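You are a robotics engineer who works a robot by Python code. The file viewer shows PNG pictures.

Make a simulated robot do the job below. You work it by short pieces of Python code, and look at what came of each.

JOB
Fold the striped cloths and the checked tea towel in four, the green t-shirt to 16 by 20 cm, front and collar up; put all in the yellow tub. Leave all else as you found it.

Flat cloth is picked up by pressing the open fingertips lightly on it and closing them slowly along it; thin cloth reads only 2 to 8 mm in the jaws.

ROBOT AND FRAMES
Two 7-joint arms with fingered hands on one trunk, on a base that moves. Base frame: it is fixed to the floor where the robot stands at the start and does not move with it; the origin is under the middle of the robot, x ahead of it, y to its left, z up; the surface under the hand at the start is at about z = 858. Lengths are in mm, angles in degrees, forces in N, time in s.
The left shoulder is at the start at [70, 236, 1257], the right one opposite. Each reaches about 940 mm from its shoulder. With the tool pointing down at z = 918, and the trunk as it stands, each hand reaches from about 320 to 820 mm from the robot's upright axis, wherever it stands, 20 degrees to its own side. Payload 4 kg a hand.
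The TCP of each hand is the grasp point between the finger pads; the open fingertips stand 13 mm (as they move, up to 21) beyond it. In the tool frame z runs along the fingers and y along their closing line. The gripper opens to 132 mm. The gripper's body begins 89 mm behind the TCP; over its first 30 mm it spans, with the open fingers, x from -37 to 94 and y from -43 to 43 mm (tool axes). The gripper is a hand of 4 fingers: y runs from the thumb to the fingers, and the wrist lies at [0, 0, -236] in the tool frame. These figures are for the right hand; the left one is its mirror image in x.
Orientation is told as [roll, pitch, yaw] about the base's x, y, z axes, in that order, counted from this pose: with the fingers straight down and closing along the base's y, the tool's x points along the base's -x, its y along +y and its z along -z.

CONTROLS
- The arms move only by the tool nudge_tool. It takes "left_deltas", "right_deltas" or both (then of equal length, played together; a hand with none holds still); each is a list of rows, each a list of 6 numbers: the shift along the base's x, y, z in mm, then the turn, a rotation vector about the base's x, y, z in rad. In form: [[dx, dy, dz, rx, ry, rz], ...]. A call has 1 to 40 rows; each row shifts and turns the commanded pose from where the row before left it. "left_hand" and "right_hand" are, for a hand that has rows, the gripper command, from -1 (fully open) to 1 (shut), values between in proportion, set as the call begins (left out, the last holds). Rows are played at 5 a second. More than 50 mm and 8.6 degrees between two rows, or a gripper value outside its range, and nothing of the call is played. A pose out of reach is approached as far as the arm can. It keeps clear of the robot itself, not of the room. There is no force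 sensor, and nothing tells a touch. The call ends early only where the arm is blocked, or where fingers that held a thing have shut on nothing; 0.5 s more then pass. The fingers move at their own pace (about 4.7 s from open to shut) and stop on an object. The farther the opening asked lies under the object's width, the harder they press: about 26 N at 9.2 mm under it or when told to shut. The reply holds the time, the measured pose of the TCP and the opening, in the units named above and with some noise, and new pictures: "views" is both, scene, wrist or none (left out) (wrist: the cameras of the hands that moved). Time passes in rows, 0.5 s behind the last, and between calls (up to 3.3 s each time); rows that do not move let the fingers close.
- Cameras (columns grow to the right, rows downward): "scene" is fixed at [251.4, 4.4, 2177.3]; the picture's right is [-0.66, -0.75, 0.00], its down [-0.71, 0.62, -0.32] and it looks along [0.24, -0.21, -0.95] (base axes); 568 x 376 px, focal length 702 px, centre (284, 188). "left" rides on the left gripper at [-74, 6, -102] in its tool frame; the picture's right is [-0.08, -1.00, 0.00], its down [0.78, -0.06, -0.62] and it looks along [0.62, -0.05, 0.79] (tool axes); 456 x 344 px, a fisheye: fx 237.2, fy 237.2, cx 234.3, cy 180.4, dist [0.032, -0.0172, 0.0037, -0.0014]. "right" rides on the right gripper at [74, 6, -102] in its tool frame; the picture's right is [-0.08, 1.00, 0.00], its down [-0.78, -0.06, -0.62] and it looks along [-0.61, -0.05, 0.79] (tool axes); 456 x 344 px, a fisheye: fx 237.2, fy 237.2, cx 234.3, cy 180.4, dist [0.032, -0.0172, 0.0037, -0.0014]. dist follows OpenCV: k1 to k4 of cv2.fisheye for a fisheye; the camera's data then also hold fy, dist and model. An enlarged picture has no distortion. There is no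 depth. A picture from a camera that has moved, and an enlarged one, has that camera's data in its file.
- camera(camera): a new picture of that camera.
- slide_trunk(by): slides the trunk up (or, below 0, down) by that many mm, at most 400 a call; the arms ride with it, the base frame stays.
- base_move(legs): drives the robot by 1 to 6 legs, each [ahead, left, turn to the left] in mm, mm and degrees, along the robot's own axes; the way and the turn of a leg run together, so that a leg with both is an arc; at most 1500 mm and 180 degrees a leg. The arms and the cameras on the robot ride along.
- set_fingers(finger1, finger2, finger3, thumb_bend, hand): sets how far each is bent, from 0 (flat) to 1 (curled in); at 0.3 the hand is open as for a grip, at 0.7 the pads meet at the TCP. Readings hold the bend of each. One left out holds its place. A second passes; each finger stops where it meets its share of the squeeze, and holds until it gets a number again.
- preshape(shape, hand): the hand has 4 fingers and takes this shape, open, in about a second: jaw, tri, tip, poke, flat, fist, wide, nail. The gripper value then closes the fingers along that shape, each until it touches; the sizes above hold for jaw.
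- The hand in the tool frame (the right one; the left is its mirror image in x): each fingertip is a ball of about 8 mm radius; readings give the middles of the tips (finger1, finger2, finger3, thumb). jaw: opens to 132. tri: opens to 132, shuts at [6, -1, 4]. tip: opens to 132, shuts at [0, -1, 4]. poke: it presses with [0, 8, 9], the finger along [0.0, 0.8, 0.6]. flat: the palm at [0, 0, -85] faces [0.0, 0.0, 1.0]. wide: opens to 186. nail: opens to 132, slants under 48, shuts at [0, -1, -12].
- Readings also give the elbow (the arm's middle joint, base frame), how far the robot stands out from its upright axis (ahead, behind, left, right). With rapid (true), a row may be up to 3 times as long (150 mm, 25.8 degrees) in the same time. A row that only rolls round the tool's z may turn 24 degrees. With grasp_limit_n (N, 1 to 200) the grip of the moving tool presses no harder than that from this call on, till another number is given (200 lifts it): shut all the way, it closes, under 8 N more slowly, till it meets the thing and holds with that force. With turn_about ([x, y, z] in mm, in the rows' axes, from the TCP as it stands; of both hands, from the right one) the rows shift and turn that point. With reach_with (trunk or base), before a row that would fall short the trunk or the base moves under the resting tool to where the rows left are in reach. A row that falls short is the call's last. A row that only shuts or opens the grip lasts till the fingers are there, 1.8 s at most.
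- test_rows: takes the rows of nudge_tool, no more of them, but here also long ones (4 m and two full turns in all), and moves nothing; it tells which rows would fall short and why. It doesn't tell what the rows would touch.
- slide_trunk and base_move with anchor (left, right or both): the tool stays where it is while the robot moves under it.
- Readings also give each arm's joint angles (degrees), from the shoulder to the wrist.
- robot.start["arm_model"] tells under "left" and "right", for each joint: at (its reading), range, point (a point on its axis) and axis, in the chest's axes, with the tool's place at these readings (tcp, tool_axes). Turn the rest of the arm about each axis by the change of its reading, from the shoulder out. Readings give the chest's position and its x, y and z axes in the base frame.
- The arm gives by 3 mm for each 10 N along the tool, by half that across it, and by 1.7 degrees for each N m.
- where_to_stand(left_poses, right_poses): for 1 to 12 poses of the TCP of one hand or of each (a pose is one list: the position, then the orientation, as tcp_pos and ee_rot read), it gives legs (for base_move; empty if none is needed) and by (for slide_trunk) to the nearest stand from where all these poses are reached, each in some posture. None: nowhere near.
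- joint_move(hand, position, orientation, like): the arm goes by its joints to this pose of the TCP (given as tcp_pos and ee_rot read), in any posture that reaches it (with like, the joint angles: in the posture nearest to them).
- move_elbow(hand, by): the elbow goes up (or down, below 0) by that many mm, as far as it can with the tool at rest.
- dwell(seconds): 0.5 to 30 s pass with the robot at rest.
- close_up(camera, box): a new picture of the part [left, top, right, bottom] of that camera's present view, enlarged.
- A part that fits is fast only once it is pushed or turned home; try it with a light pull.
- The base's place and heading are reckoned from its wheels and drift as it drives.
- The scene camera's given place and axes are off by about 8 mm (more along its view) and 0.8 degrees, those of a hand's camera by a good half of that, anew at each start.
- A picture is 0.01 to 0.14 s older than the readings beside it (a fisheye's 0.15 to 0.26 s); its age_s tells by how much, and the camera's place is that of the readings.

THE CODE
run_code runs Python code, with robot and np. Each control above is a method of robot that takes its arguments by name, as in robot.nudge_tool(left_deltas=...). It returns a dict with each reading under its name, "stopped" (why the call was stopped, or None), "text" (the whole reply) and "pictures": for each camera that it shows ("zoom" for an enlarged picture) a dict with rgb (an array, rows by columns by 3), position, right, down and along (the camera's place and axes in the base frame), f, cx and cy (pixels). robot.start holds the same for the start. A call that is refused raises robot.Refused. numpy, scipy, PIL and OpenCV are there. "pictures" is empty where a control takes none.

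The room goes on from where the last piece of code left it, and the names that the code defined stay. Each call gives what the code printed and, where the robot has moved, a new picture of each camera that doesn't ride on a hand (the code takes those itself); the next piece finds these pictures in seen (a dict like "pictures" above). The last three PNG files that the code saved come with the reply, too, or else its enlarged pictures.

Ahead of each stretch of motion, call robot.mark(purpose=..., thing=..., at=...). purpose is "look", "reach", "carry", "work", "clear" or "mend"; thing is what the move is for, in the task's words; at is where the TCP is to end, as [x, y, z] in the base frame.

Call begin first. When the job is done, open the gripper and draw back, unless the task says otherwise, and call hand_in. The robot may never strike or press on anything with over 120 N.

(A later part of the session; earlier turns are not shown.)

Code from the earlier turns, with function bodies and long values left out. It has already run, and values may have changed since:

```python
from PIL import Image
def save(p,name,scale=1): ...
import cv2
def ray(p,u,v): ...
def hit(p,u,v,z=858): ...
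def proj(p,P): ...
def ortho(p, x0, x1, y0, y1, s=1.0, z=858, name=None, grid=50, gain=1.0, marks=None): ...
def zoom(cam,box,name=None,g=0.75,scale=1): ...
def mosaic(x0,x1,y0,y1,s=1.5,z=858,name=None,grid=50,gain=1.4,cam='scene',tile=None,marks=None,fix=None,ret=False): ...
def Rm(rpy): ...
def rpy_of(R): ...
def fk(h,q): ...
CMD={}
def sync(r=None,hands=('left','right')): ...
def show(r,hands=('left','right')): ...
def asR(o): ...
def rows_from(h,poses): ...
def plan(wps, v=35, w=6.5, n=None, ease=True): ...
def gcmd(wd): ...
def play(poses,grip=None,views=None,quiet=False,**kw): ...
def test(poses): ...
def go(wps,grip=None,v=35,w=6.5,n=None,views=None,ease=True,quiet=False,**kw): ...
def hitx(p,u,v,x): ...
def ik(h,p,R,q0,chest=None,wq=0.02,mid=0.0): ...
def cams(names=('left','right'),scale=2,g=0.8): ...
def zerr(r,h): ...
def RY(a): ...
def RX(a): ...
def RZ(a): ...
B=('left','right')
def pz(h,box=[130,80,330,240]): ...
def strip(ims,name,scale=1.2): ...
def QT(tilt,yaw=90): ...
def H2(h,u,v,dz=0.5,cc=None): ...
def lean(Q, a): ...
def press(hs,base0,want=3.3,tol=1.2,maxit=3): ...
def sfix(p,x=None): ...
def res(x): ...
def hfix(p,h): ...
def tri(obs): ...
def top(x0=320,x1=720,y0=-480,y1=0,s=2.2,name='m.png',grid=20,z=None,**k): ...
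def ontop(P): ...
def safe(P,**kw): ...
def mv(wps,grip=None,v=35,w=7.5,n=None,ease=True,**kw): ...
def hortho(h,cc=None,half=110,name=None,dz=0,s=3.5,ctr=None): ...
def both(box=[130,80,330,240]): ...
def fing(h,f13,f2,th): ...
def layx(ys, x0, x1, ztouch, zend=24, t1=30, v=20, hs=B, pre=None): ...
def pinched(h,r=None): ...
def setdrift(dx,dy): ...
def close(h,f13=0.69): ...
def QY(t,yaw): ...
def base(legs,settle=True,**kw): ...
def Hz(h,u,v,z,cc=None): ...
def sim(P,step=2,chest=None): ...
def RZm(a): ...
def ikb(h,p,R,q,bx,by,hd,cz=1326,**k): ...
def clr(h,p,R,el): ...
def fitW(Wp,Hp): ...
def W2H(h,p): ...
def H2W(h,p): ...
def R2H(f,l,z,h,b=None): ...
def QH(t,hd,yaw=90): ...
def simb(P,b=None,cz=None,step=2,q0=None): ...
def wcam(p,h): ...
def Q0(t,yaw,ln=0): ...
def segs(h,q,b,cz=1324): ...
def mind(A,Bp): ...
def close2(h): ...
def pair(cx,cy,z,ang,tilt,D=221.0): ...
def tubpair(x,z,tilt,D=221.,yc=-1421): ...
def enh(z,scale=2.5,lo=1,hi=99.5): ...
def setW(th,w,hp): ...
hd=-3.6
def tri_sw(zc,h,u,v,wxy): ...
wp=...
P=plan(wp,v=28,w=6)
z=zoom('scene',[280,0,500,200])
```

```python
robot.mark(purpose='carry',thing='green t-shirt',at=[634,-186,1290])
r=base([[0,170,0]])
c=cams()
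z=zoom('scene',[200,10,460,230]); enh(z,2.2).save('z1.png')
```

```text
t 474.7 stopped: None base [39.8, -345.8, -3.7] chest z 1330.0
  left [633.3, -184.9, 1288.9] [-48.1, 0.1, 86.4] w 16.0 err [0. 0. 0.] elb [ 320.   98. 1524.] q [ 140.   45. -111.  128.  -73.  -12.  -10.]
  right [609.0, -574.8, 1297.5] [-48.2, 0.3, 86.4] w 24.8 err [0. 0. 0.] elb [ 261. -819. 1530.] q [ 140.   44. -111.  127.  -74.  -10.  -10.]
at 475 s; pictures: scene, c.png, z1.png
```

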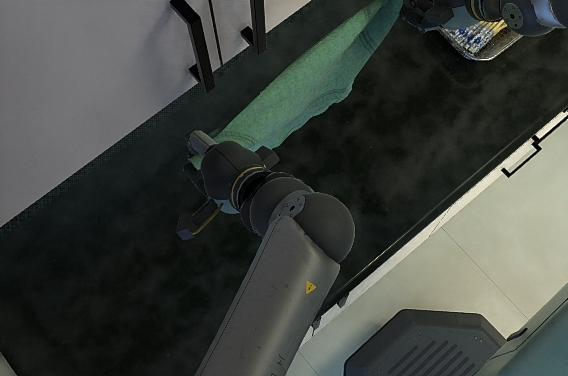

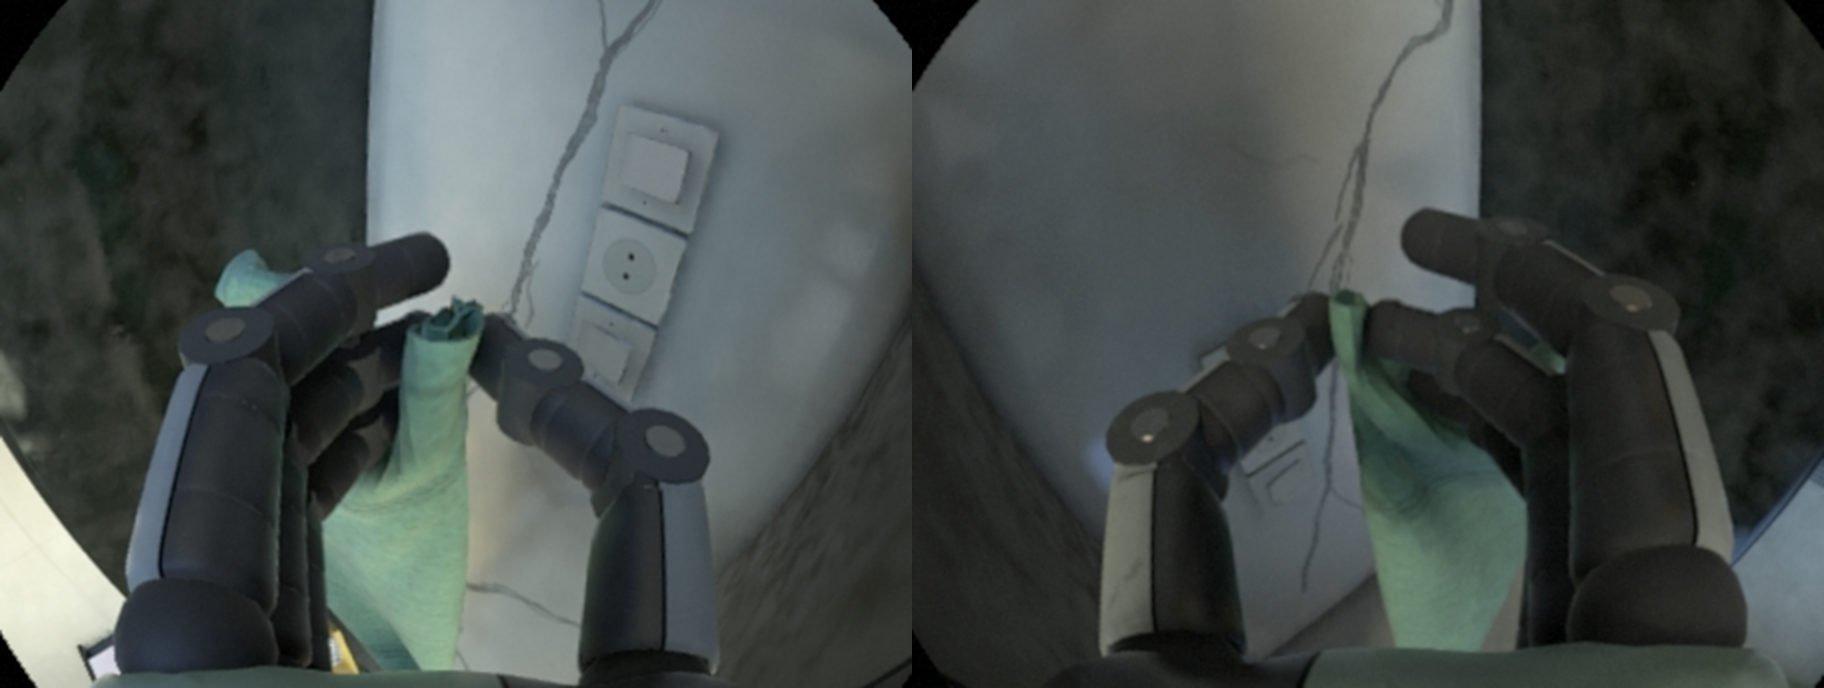

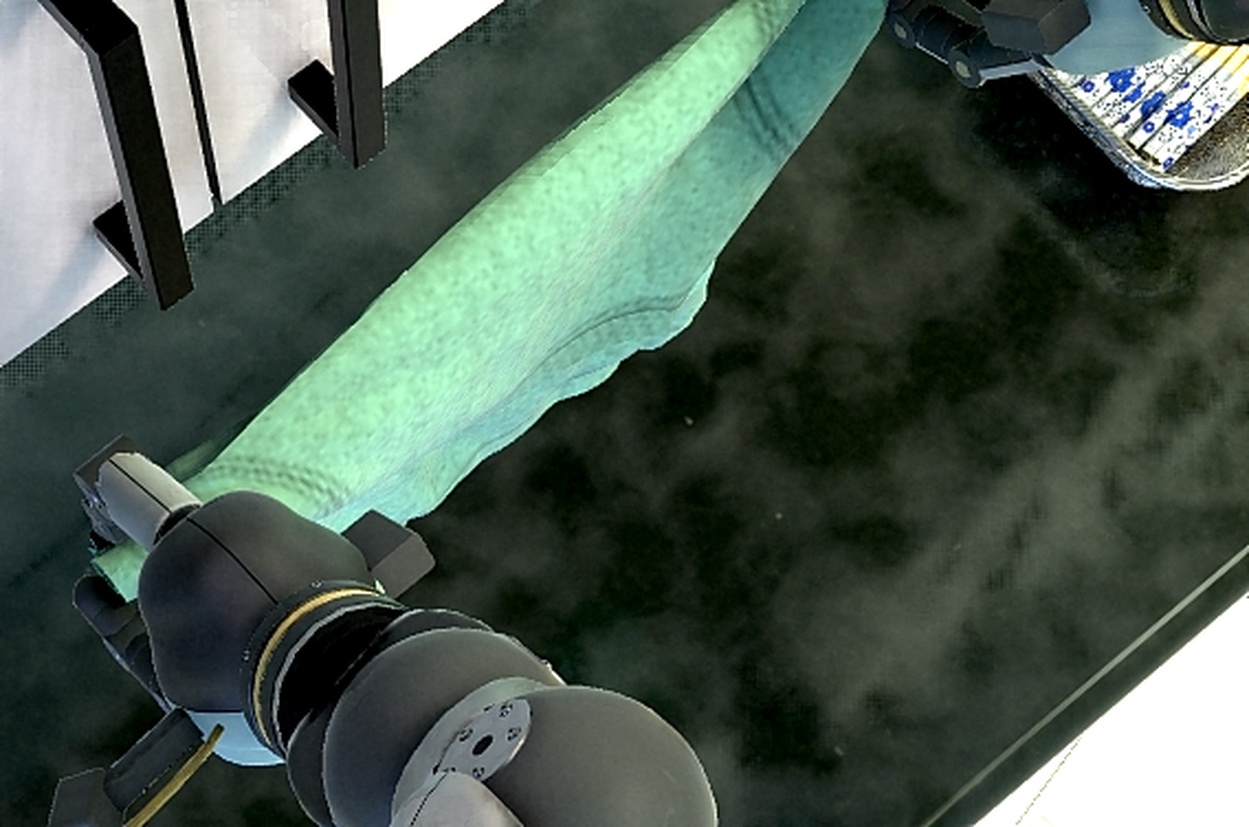

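```python
z=zoom('scene',[270,60,370,150]); enh(z,2.0).save('z1.png')
z2=zoom('left',[70,100,250,344]); enh(z2,2.2).save('z2.png')
z3=zoom('right',[200,130,380,344]); enh(z3,2.2).save('z3.png')
SCn=sfix(robot.camera(camera='scene')['pictures']['scene'])
for uv in [(247,108),(362,30),(197,162)]:
    print(uv,np.round(hit(SCn,uv[0],uv[1],1285)))
print(H2W('left',CMD['left'][0]),H2W('right',CMD['right'][0]))
# hem seen by the left camera
d=ray(c['left'],245/2,250/2); o=np.array(c['left']['position']); print(o,d)
for zz in (880,920,960,1000,1040): print(zz,np.round(o+d*(zz-o[2])/d[2]))
```

```text
(247, 108) [ 604. -229. 1285.]
(362, 30) [ 589. -435. 1285.]
(197, 162) [ 588. -125. 1285.]
[ 595.9 -137.2 1288.9] [ 594.1 -528.  1290.5]
[ 558.  -109.3 1352.6] [ 0.30462445 -0.41284108 -0.85835086]
880 [ 726. -337.  880.]
920 [ 712. -317.  920.]
960 [ 697. -298.  960.]
1000 [ 683. -279. 1000.]
1040 [ 669. -260. 1040.]
at 475 s; pictures: z1.png, z2.png, z3.png
```

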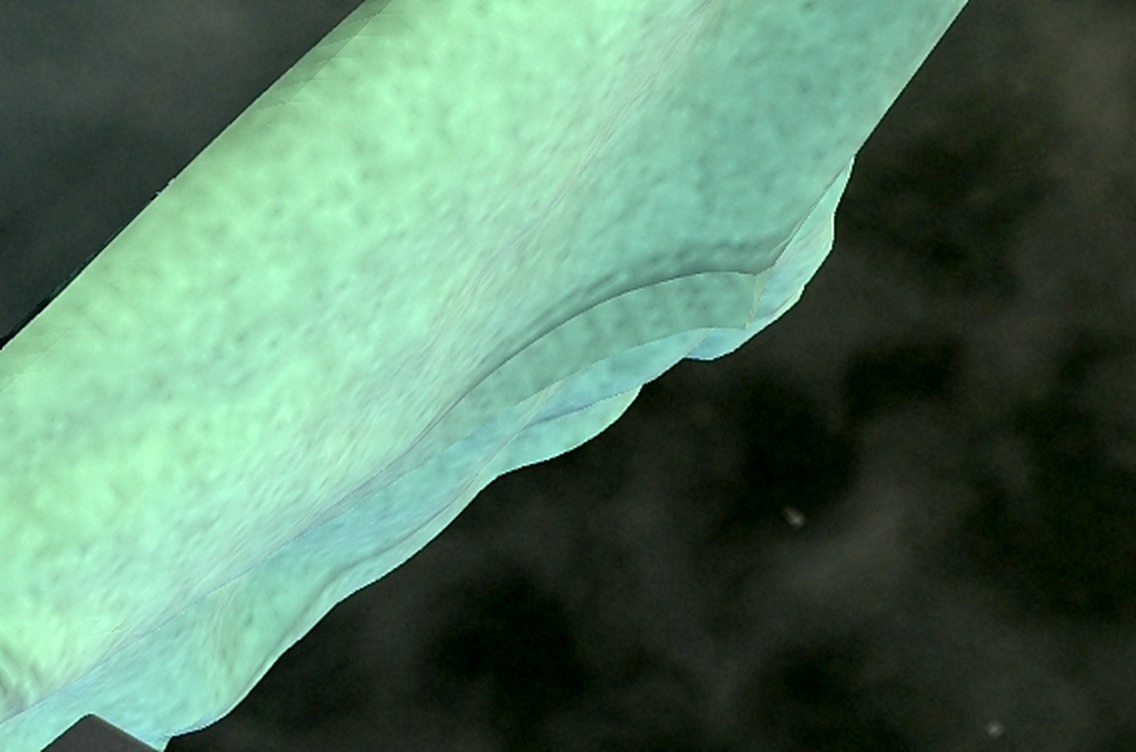

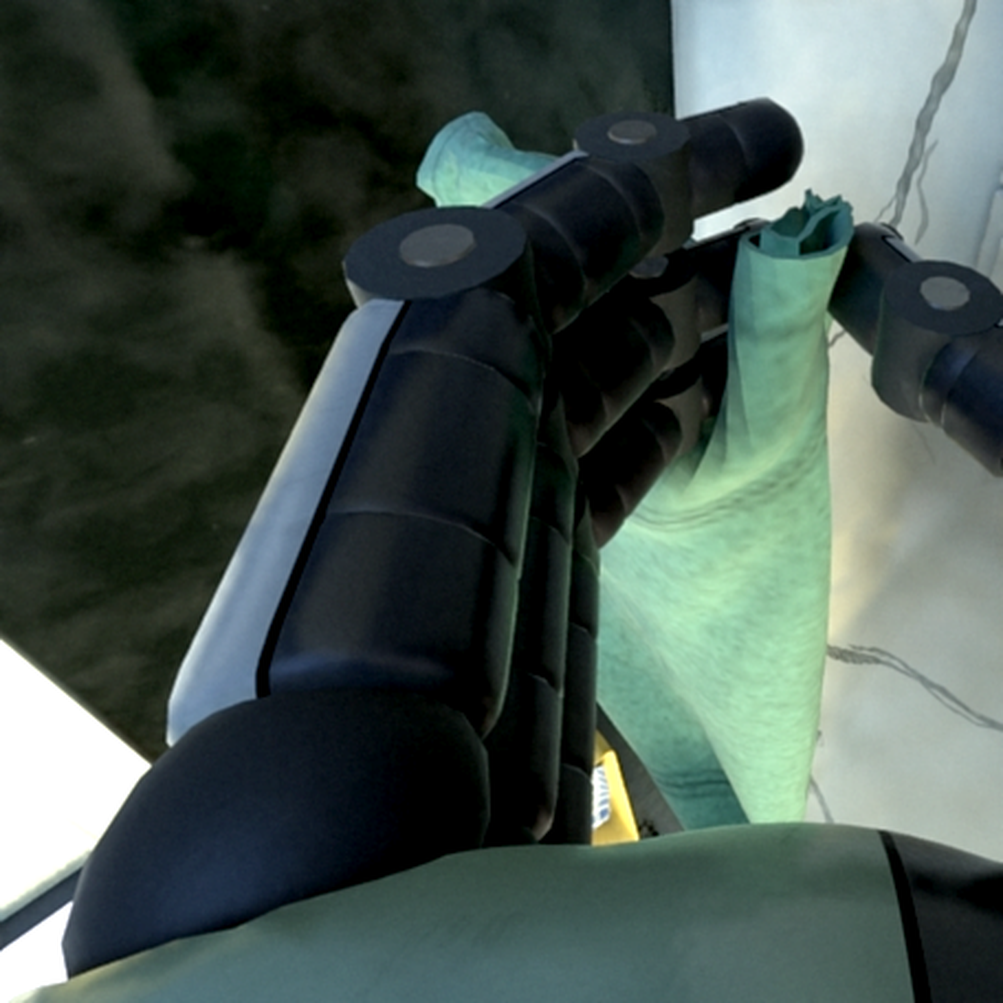

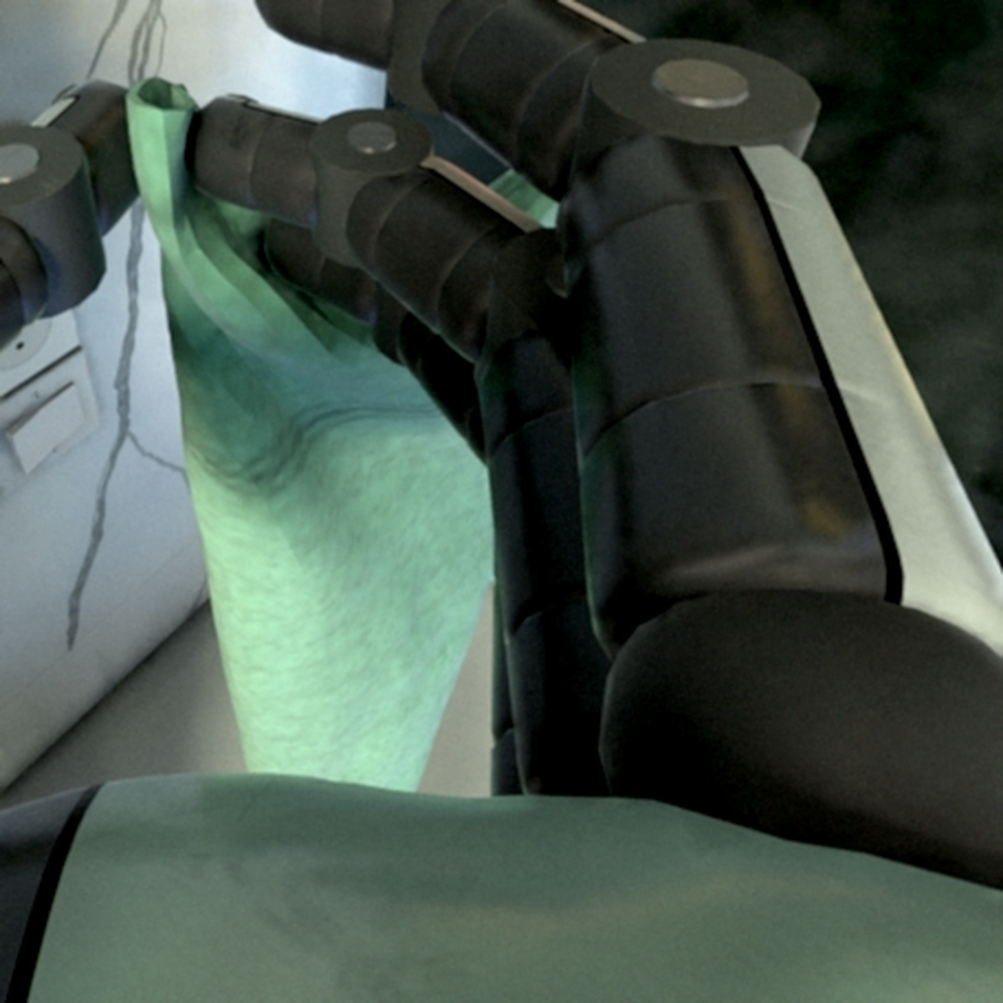

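```python
def zavg(cam,box,n=6):
    zs=[zoom(cam,box) for i in range(n)]
    z=dict(zs[0]); z['rgb']=np.mean([q['rgb'].astype(float) for q in zs],0); return z
def enh2(z,scale=2.5,clip=3.0):
    a=z['rgb'].astype(float); g=a[...,1]*0.6+a[...,0]*0.2+a[...,2]*0.2
    m=(a[...,1]>a[...,0]*1.12)&(a[...,1]>35)
    l,h_=np.percentile(g[m],[2,99.5]); o=np.clip((g-l*0.85)/(h_-l*0.85),0,1)
    o=(o*255).astype(np.uint8); o=cv2.createCLAHE(clip,(4,4)).apply(o)
    im=Image.fromarray(o); return im.resize((int(im.width*scale),int(im.height*scale)),Image.LANCZOS)
z=zavg('scene',[280,80,360,135]); enh2(z,2.6).save('z1.png'); enh(z,2.6).save('z2.png')
```

```text
at 475 s; pictures: z1.png, z2.png
```

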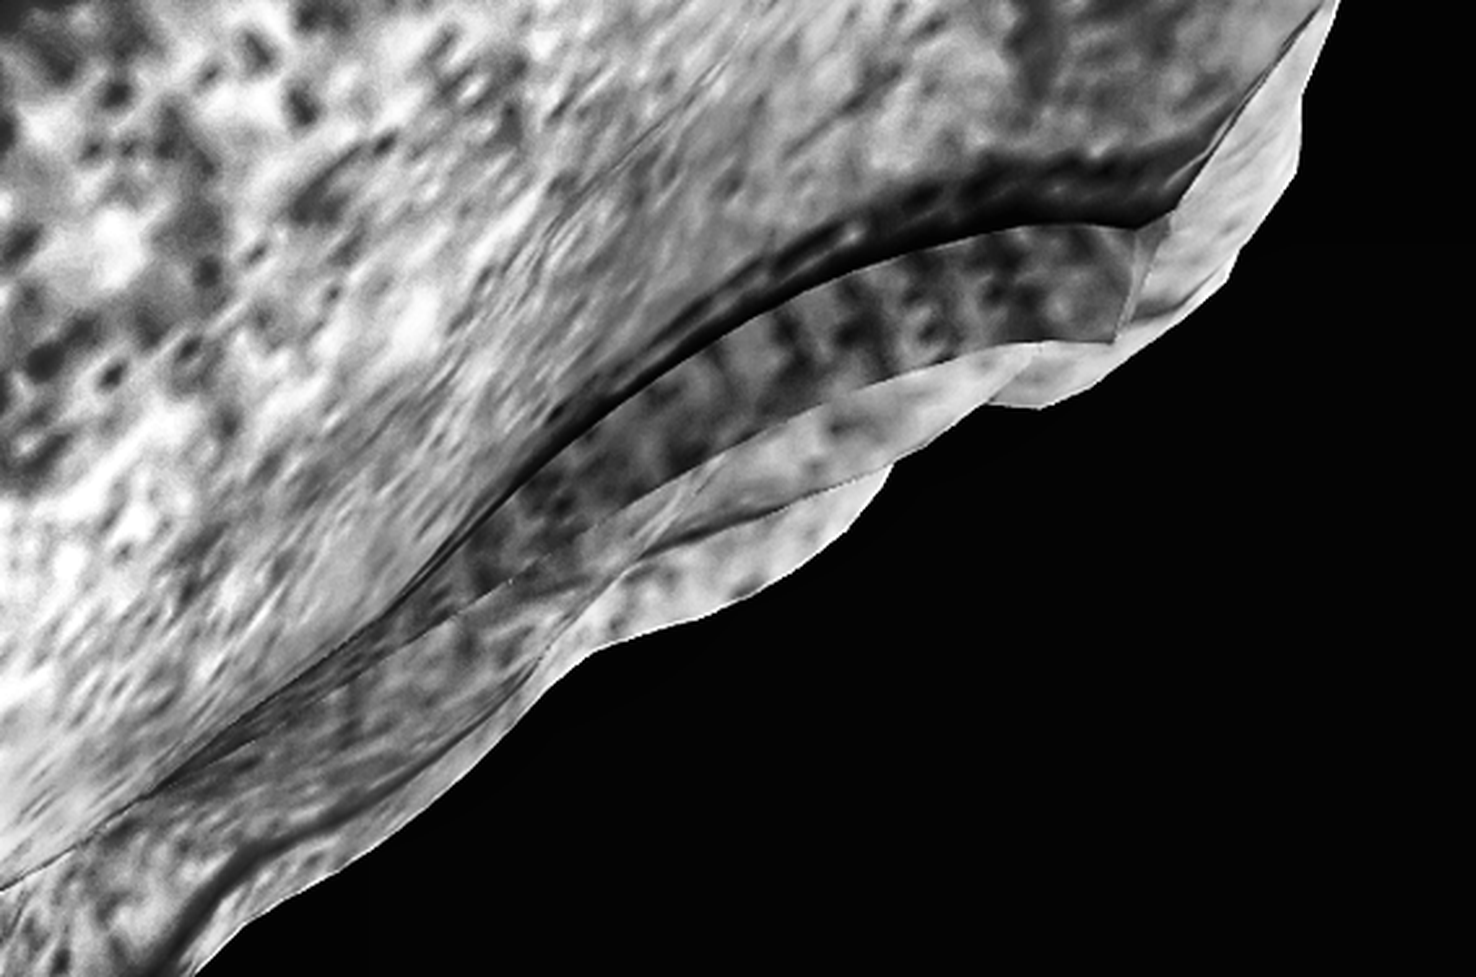

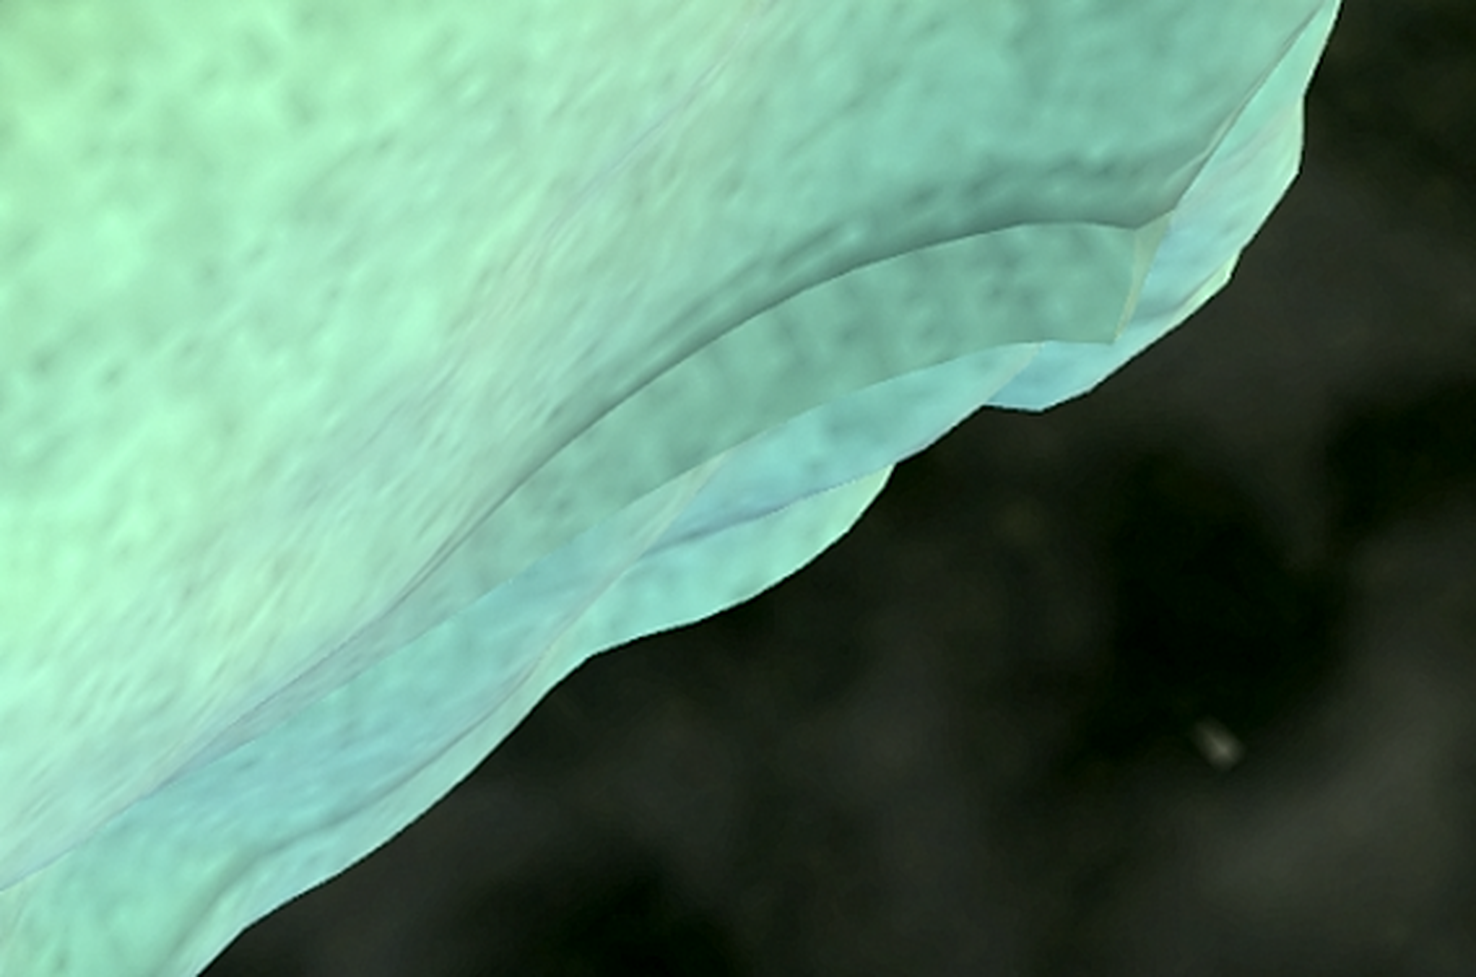

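```python
zz=sfix(z)
def along_x(cam,u,v,xs):
    d=ray(cam,u,v); o=np.array(cam['position'])
    return [np.round(o+d*(x-o[0])/d[0]).astype(int).tolist() for x in xs]
for nm,uv in [('hem',(1040,410)),('hem2',(600,650)),('hemR',(1298,170))]:
    print(nm,along_x(zz,uv[0]/2.6,uv[1]/2.6,[600,615,630,645]))
for nm,uv in [('neck corner',(1115,340)),('neck mid',(620,510))]:
    print(nm,along_x(zz,uv[0]/2.6,uv[1]/2.6,[540,555,570,585]))
# hem corner: left camera against scene camera
q=wcam(c['left'],'left'); d=ray(q,245/2,250/2); o=np.array(q['position'])
for zq in (960,1000,1040,1080,1120):
    p=o+d*(zq-o[2])/d[2]; print(np.round(p),np.round(proj(SCn,p)))
```

```text
hem [[600, -417, 1050], [615, -435, 1002], [630, -453, 954], [645, -472, 905]]
hem2 [[600, -357, 1080], [615, -372, 1033], [630, -388, 986], [645, -404, 939]]
hemR [[600, -451, 1058], [615, -471, 1010], [630, -491, 962], [645, -510, 914]]
neck corner [[540, -352, 1246], [555, -371, 1197], [570, -389, 1149], [585, -408, 1101]]
neck mid [[540, -295, 1293], [555, -311, 1247], [570, -326, 1201], [585, -342, 1155]]
[ 667. -246.  960.] [242. 155.]
[ 652. -228. 1000.] [238. 159.]
[ 636. -210. 1040.] [234. 163.]
[ 621. -191. 1080.] [230. 168.]
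[ 605. -173. 1120.] [225. 173.]
at 475 s; pictures: none, as the robot has not moved
```

```python
hd=-3.7
def pr(f,z,t,D=392.,l0=0.,yaw=90): return {'left':(R2H(f,l0+D/2,z,'left'),QH(t,hd,yaw)),'right':(R2H(f,l0-D/2,z,'right'),QH(t,hd,yaw))}
def seq(L): return {h:[q[h] for q in L] for h in B}
wp=seq([pr(700,1225,48),pr(765,1140,45),pr(730,1085,38),pr(610,1015,20),pr(465,968,0)])
P=plan(wp,v=22,w=5); print(len(P['left'])); simb(P,step=5)
robot.mark(purpose='work',thing='green t-shirt',at=list(map(float,wp['left'][-1][0])))
r=safe(P)
c=cams()
top(340,860,-620,-60,2.0,'m.png',20)
```

```text
29
left [ 719 -193 1249] [ 129   40 -116  111  -63  -17  -21] 0.0 elbW [ 311  104 1498] wtopW [ 436 -139 1469]
left [ 802 -199 1174] [ 118   33 -119   93  -51  -17  -32] 0.0 elbW [ 360   69 1458] wtopW [ 527 -140 1402]
left [ 779 -197 1083] [ 111   32 -121   92  -50  -15  -32] 0.0 elbW [ 377   62 1425] wtopW [ 540 -140 1344]
left [ 686 -191 1026] [ 110   34 -122  100  -57   -9  -25] 0.0 elbW [ 373   74 1417] wtopW [ 517 -140 1328]
left [ 585 -185  986] [ 108   36 -122  109  -62   -1  -20] 0.0 elbW [ 369   85 1408] wtopW [ 494 -139 1312]
left [ 516 -180  968] [ 107   37 -122  114  -65    4  -16] 0.0 elbW [ 367   91 1399] wtopW [ 479 -139 1298]
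right [ 694 -584 1256] [ 130   40 -115  111  -63  -16  -22] 0.0 elbW [ 304 -772 1495] wtopW [ 433 -531 1470]
right [ 777 -590 1181] [ 118   34 -119   93  -51  -17  -32] 0.0 elbW [ 353 -739 1454] wtopW [ 524 -532 1402]
right [ 753 -588 1090] [ 112   32 -121   92  -50  -15  -32] 0.0 elbW [ 370 -733 1422] wtopW [ 537 -532 1344]
right [ 661 -582 1033] [ 110   35 -122  101  -57   -8  -26] 0.0 elbW [ 366 -744 1414] wtopW [ 514 -532 1328]
right [ 560 -576  993] [ 109   37 -122  109  -63   -1  -20] 0.0 elbW [ 362 -755 1405] wtopW [ 492 -532 1312]
right [ 491 -571  975] [ 108   38 -122  115  -65    4  -16] 0.0 elbW [ 359 -762 1398] wtopW [ 476 -532 1298]
t 481.3 stopped: None base [39.8, -345.9, -3.7] chest z 1328.9
  left [516.2, -183.0, 968.7] [0.0, -0.3, 86.3] w 15.8 err [-0.3 -2.8  0.7] elb [ 419.   58. 1398.] q [ 107.   38. -121.  116.  -66.    3.  -15.]
  right [490.8, -573.4, 974.7] [0.0, -0.1, 86.2] w 24.4 err [-0.4 -2.  -0.3] elb [ 360. -801. 1403.] q [ 108.   39. -122.  116.  -66.    4.  -15.]
at 482 s; pictures: scene, c.png, m.png
```

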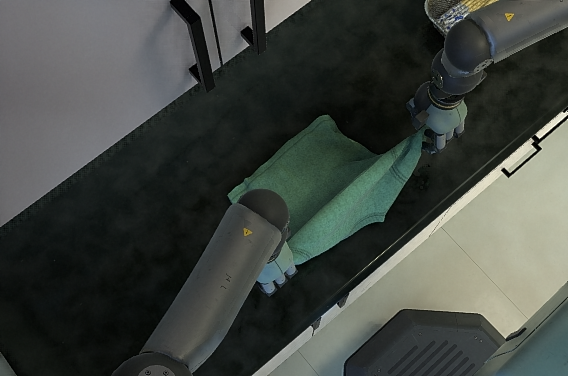

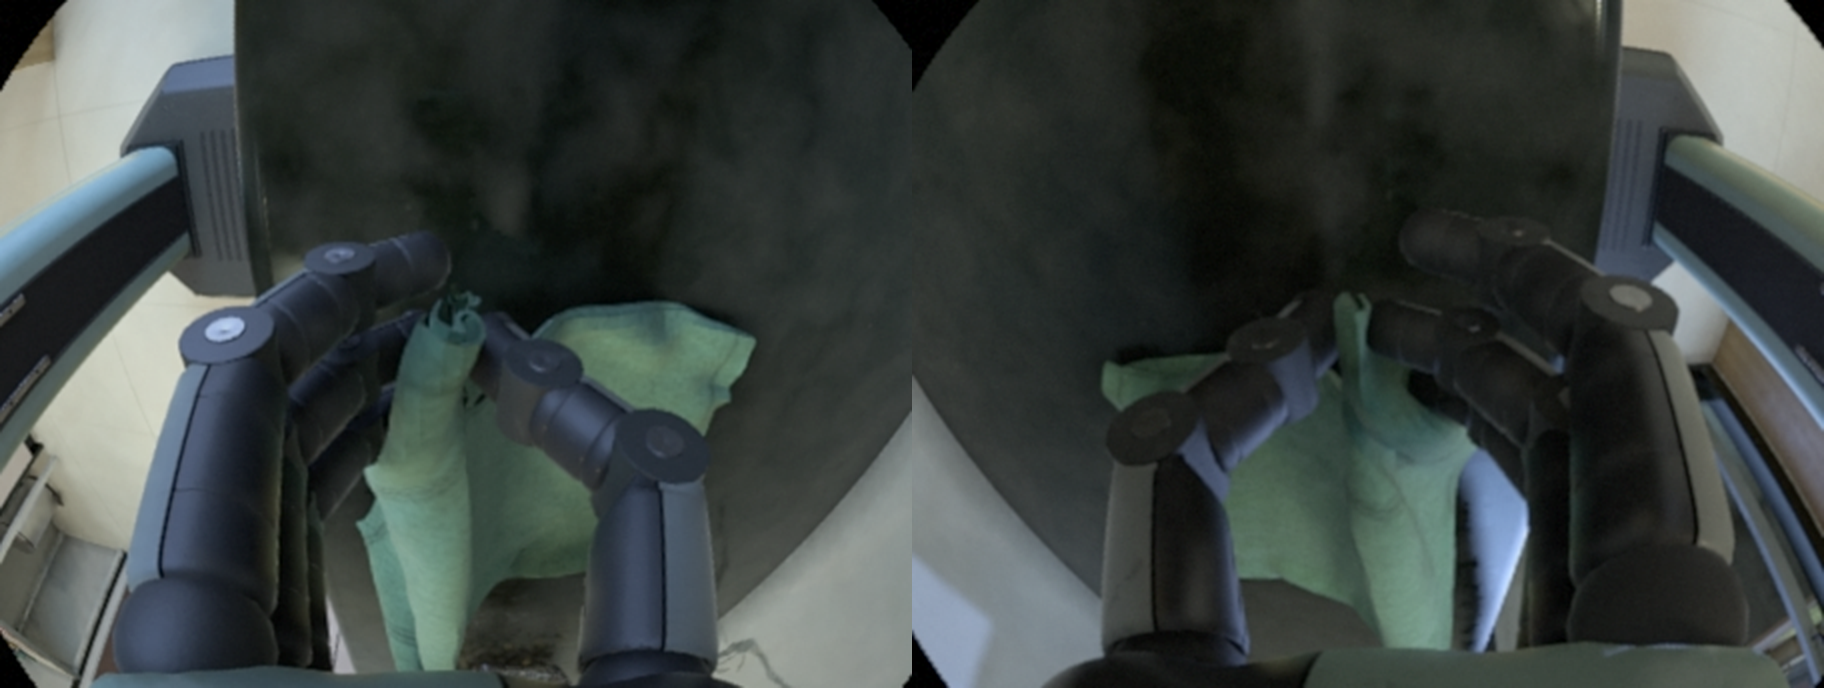

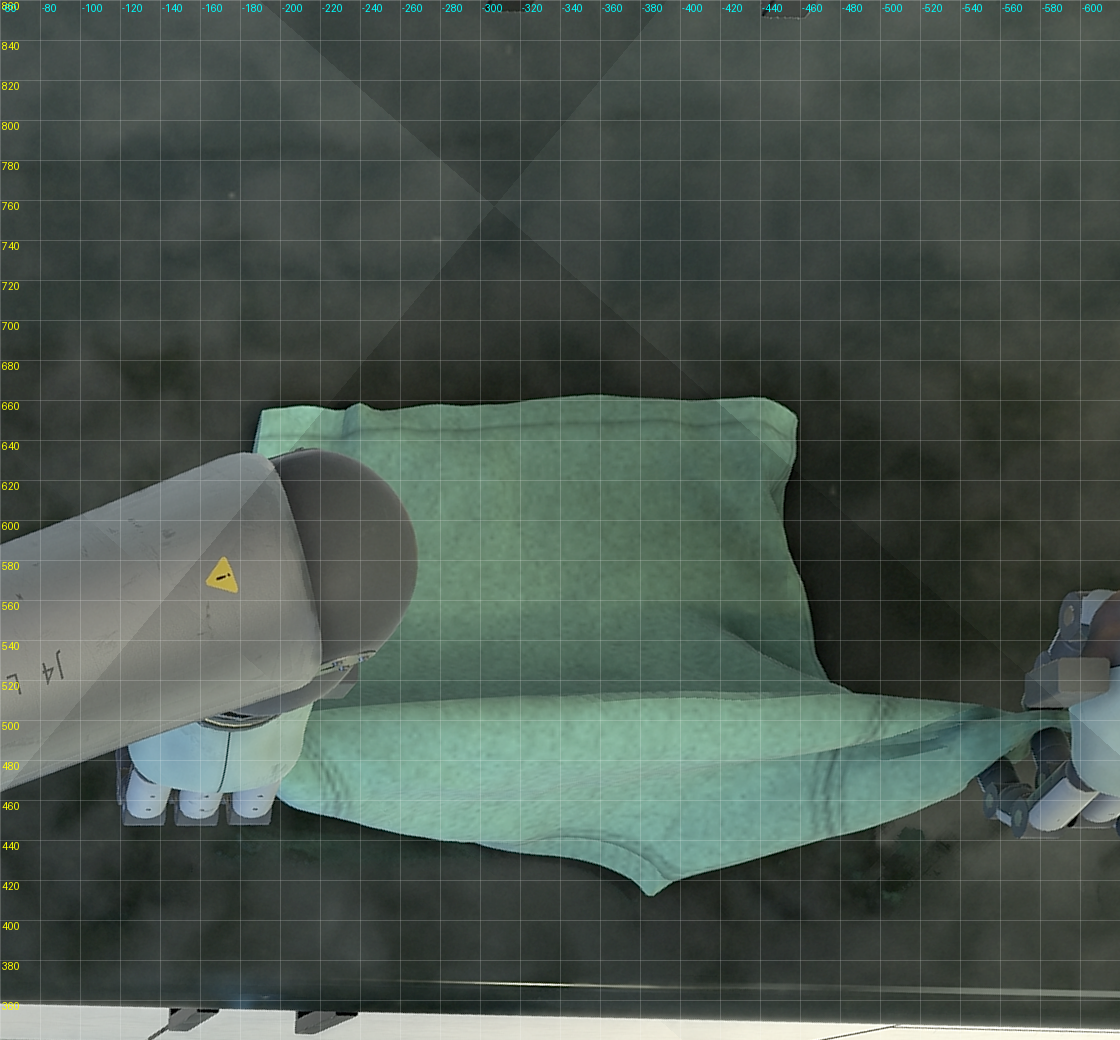

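```python
wp=seq([pr(475,940,-12),pr(500,905,-16)])
P=plan(wp,v=12,w=4); print(len(P['left'])); simb(P,step=5)
robot.mark(purpose='work',thing='green t-shirt',at=list(map(float,wp['left'][-1][0])))
r=safe(P)
c=cams()
top(340,760,-620,-60,2.0,'m.png',20)
```

```text
9
left [ 530 -181  933] [ 101   30 -123   96  -67   18  -26] 0.0 elbW [ 394   52 1370] wtopW [ 565 -140 1254]
left [ 551 -183  905] [  97   25 -126   84  -67   23  -32] 0.0 elbW [ 408   23 1350] wtopW [ 604 -140 1222]
right [ 505 -572  940] [ 102   30 -124   97  -67   19  -26] 0.0 elbW [ 388 -722 1370] wtopW [ 563 -532 1254]
right [ 526 -574  912] [  98   25 -126   85  -66   24  -32] 0.0 elbW [ 403 -693 1349] wtopW [ 602 -532 1222]
t 484.2 stopped: None base [39.8, -345.9, -3.7] chest z 1330.2
  left [550.6, -185.7, 905.7] [15.9, 0.0, 86.2] w 15.5 err [-0.8 -3.1  0.7] elb [ 456.  -11. 1355.] q [  98.   26. -126.   87.  -66.   22.  -31.]
  right [525.2, -576.3, 912.0] [15.8, -0.2, 86.3] w 24.4 err [-0.9 -2.5  0. ] elb [ 407. -739. 1357.] q [  98.   26. -125.   87.  -67.   22.  -31.]
at 484 s; pictures: scene, c.png, m.png
```

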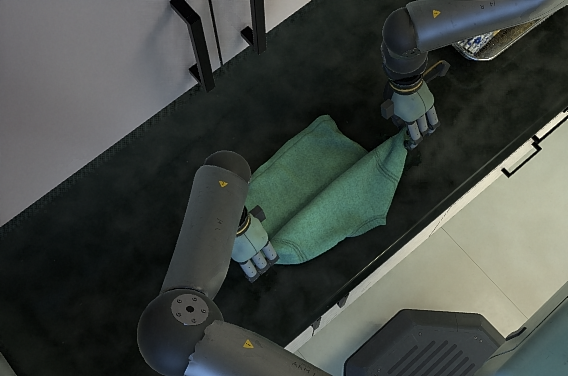

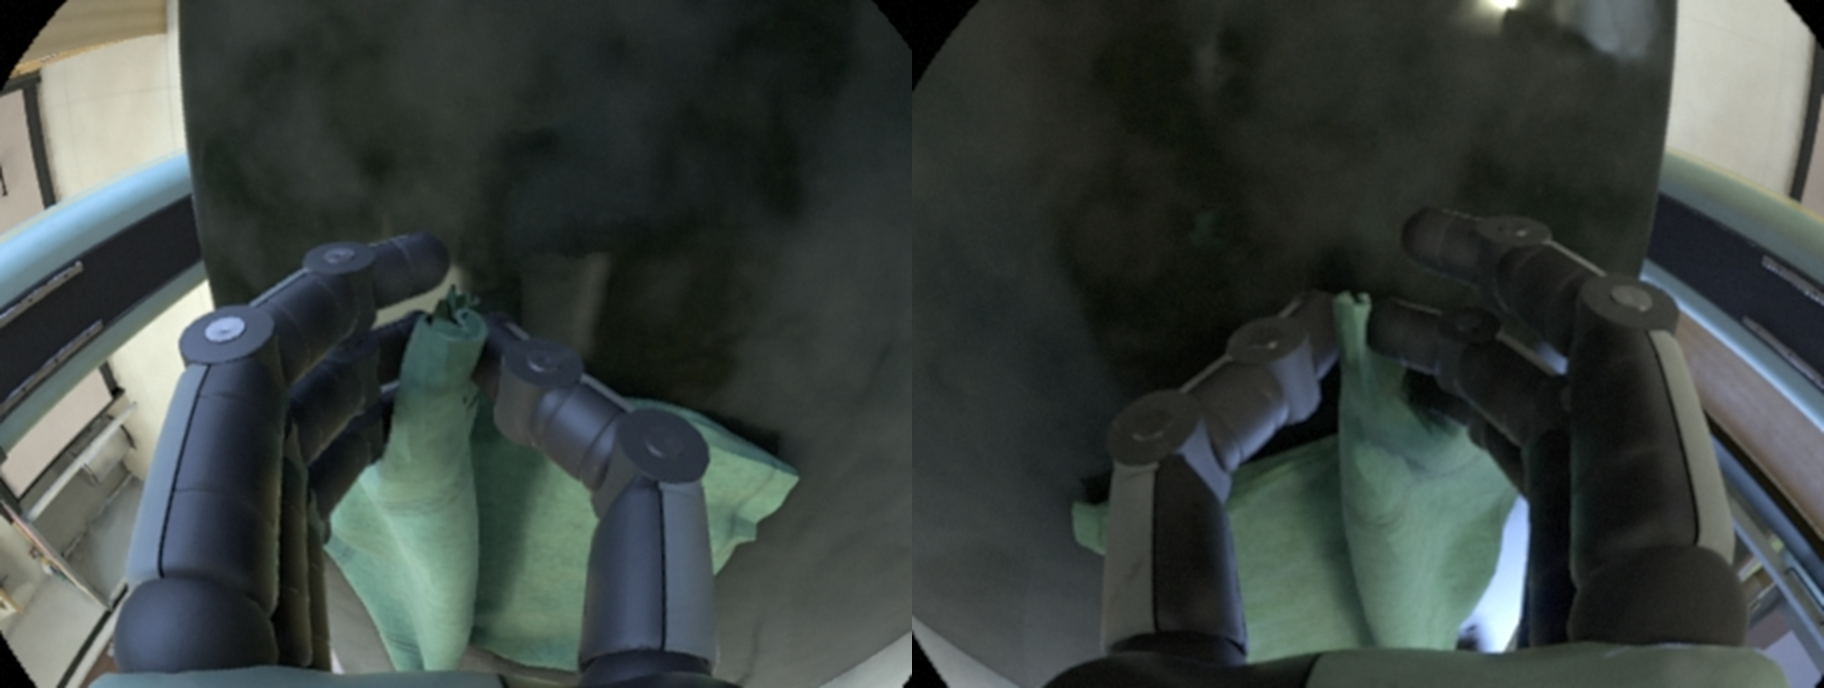

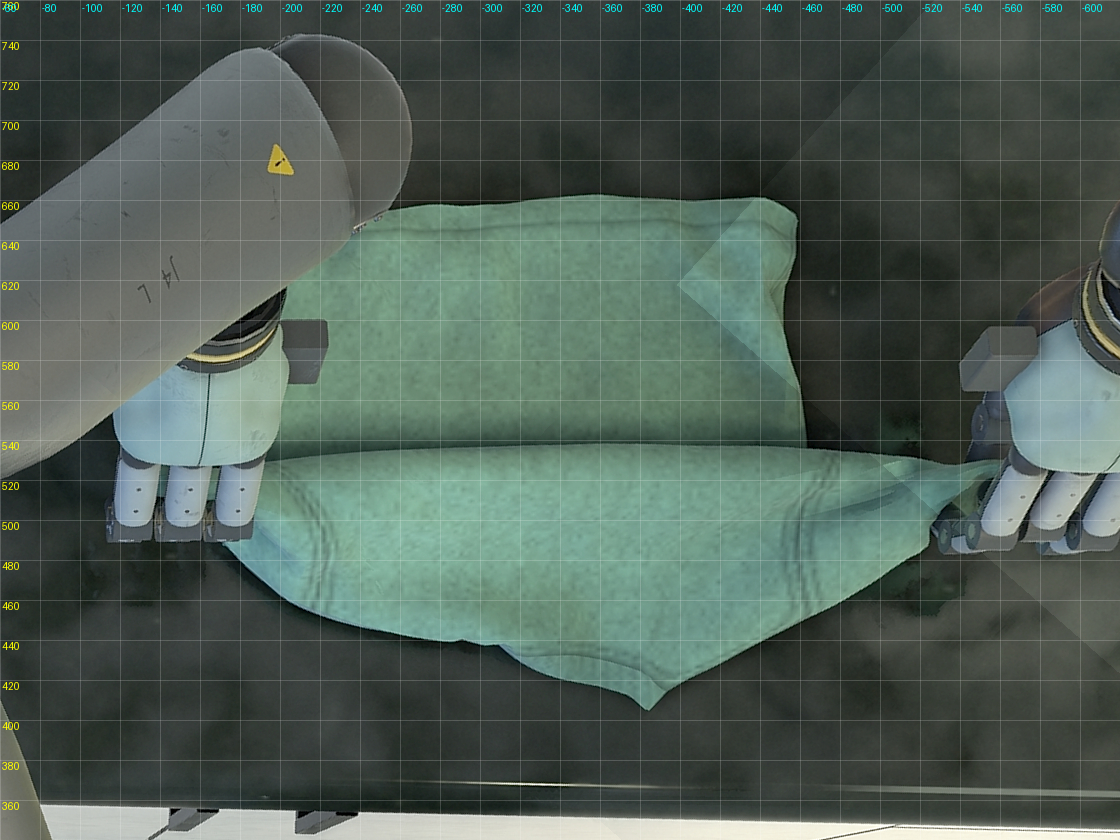

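```python
wp=seq([pr(578,897,-8)])
robot.mark(purpose='work',thing='green t-shirt',at=list(map(float,wp['left'][-1][0])))
r=mv(wp,v=14,w=4)
c=cams()
top(340,760,-620,-60,2.0,'m.png',20)
```

```text
t 487.0 stopped: None base [39.8, -345.9, -3.7] chest z 1329.9
  left [629.2, -189.9, 897.4] [8.2, 0.1, 86.2] w 15.5 err [-0.  -2.3  0.4] elb [ 464.  -38. 1346.] q [  96.   21. -126.   74.  -63.   21.  -36.]
  right [604.4, -580.7, 904.0] [8.2, 0.1, 86.3] w 24.4 err [ 0.5 -1.9  0. ] elb [ 419. -713. 1343.] q [  95.   22. -123.   74.  -66.   19.  -38.]
at 487 s; pictures: scene, c.png, m.png
```

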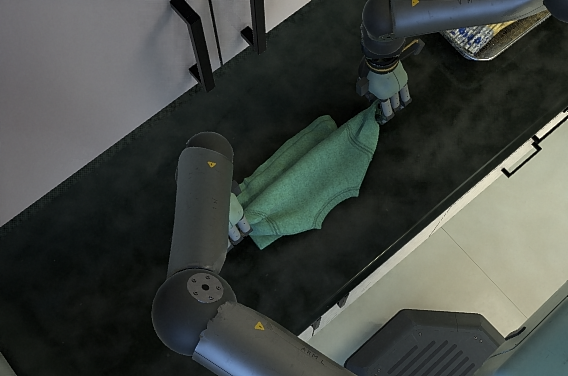

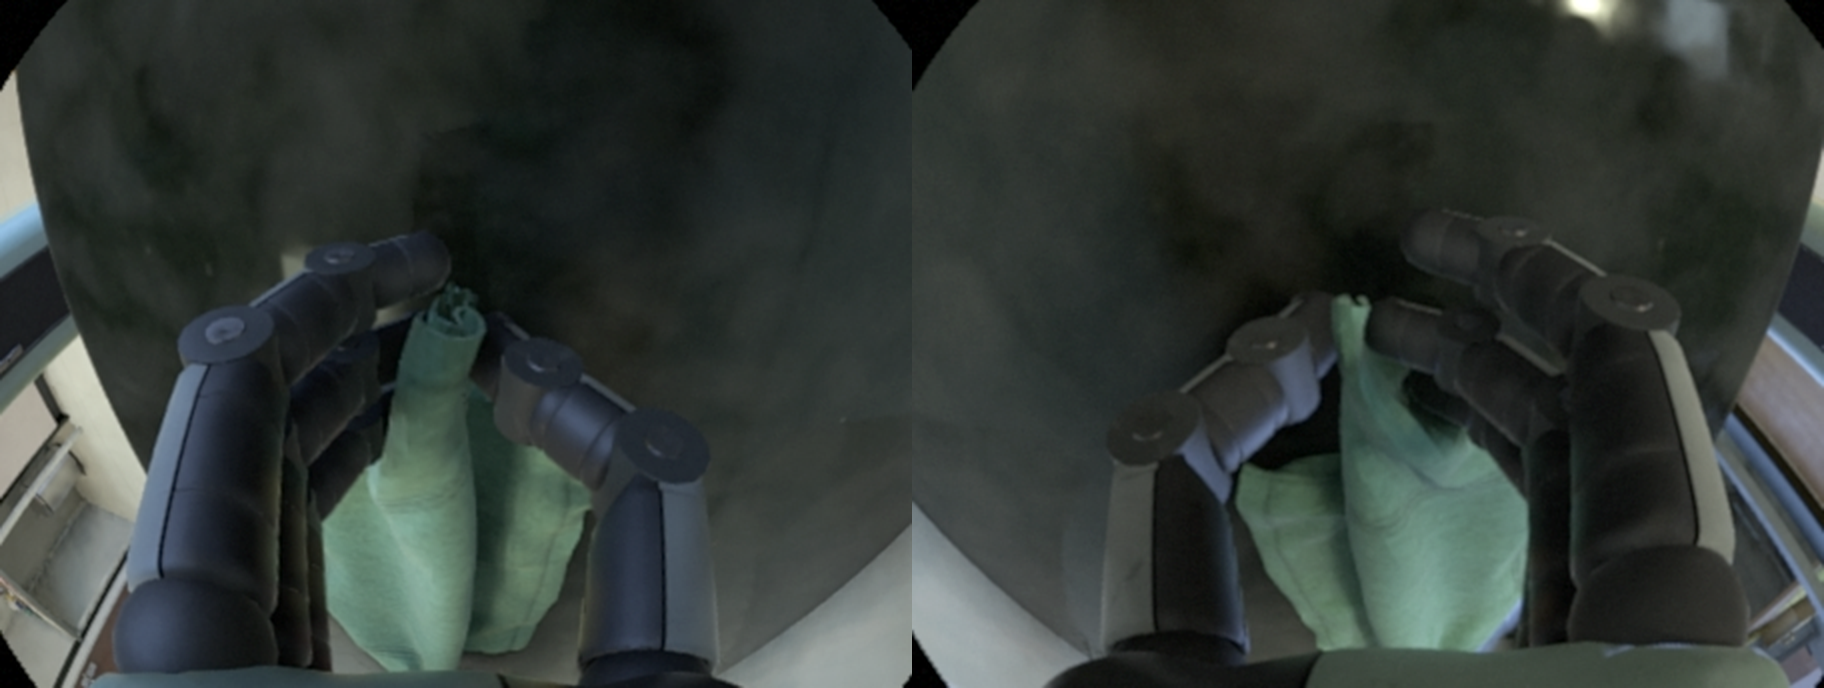

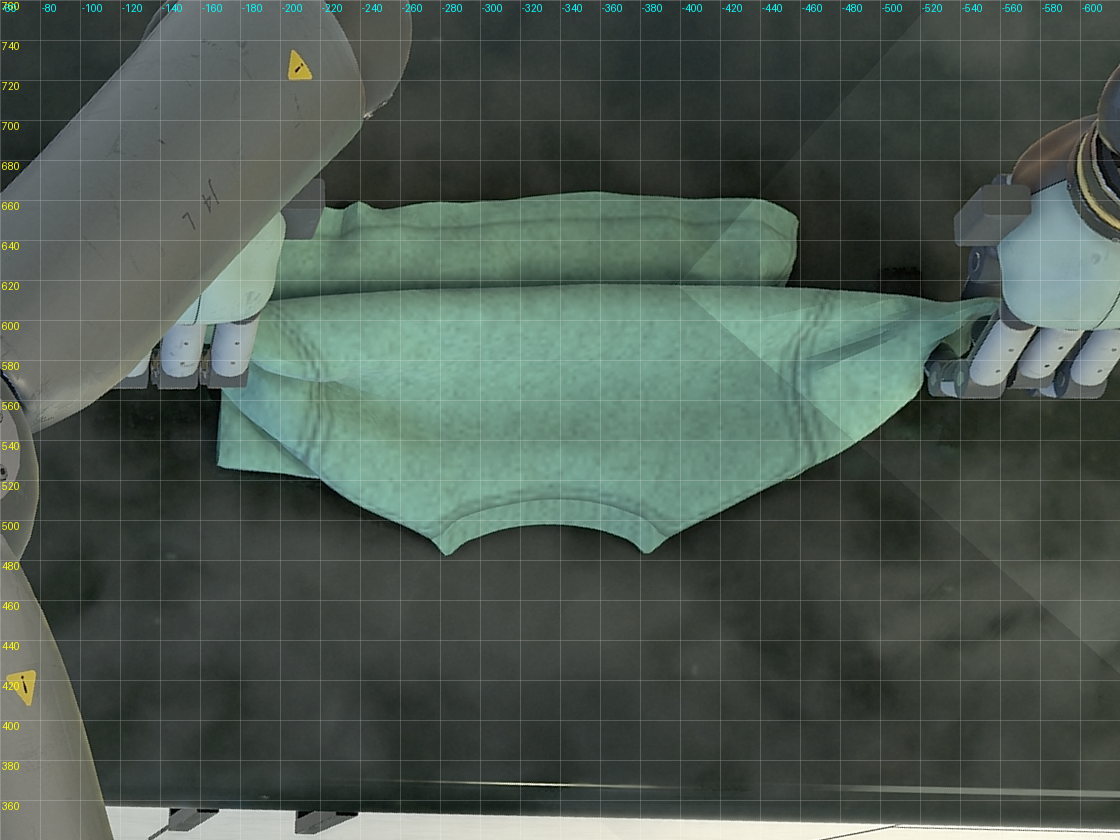

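```python
wp=seq([pr(545,884,-8),pr(480,884,-8)])
robot.mark(purpose='work',thing='green t-shirt',at=list(map(float,pr(420,882,-4)['left'][0])))
r=mv(wp,v=14,w=4)
top(300,720,-620,-60,2.0,'m.png',20)
```

```text
t 489.3 stopped: None base [39.8, -345.9, -3.7] chest z 1331.2
  left [530.6, -183.9, 884.5] [8.1, 0.0, 86.2] w 15.5 err [-0.8 -2.6  0.5] elb [ 445.   20. 1348.] q [  96.   31. -125.   98.  -61.    8.  -24.]
  right [506.1, -574.7, 891.0] [8.1, 0.4, 86.5] w 24.4 err [-0.1 -2.2  0. ] elb [ 391. -771. 1340.] q [  94.   32. -121.   98.  -65.    7.  -26.]
at 489 s; pictures: scene, m.png
```

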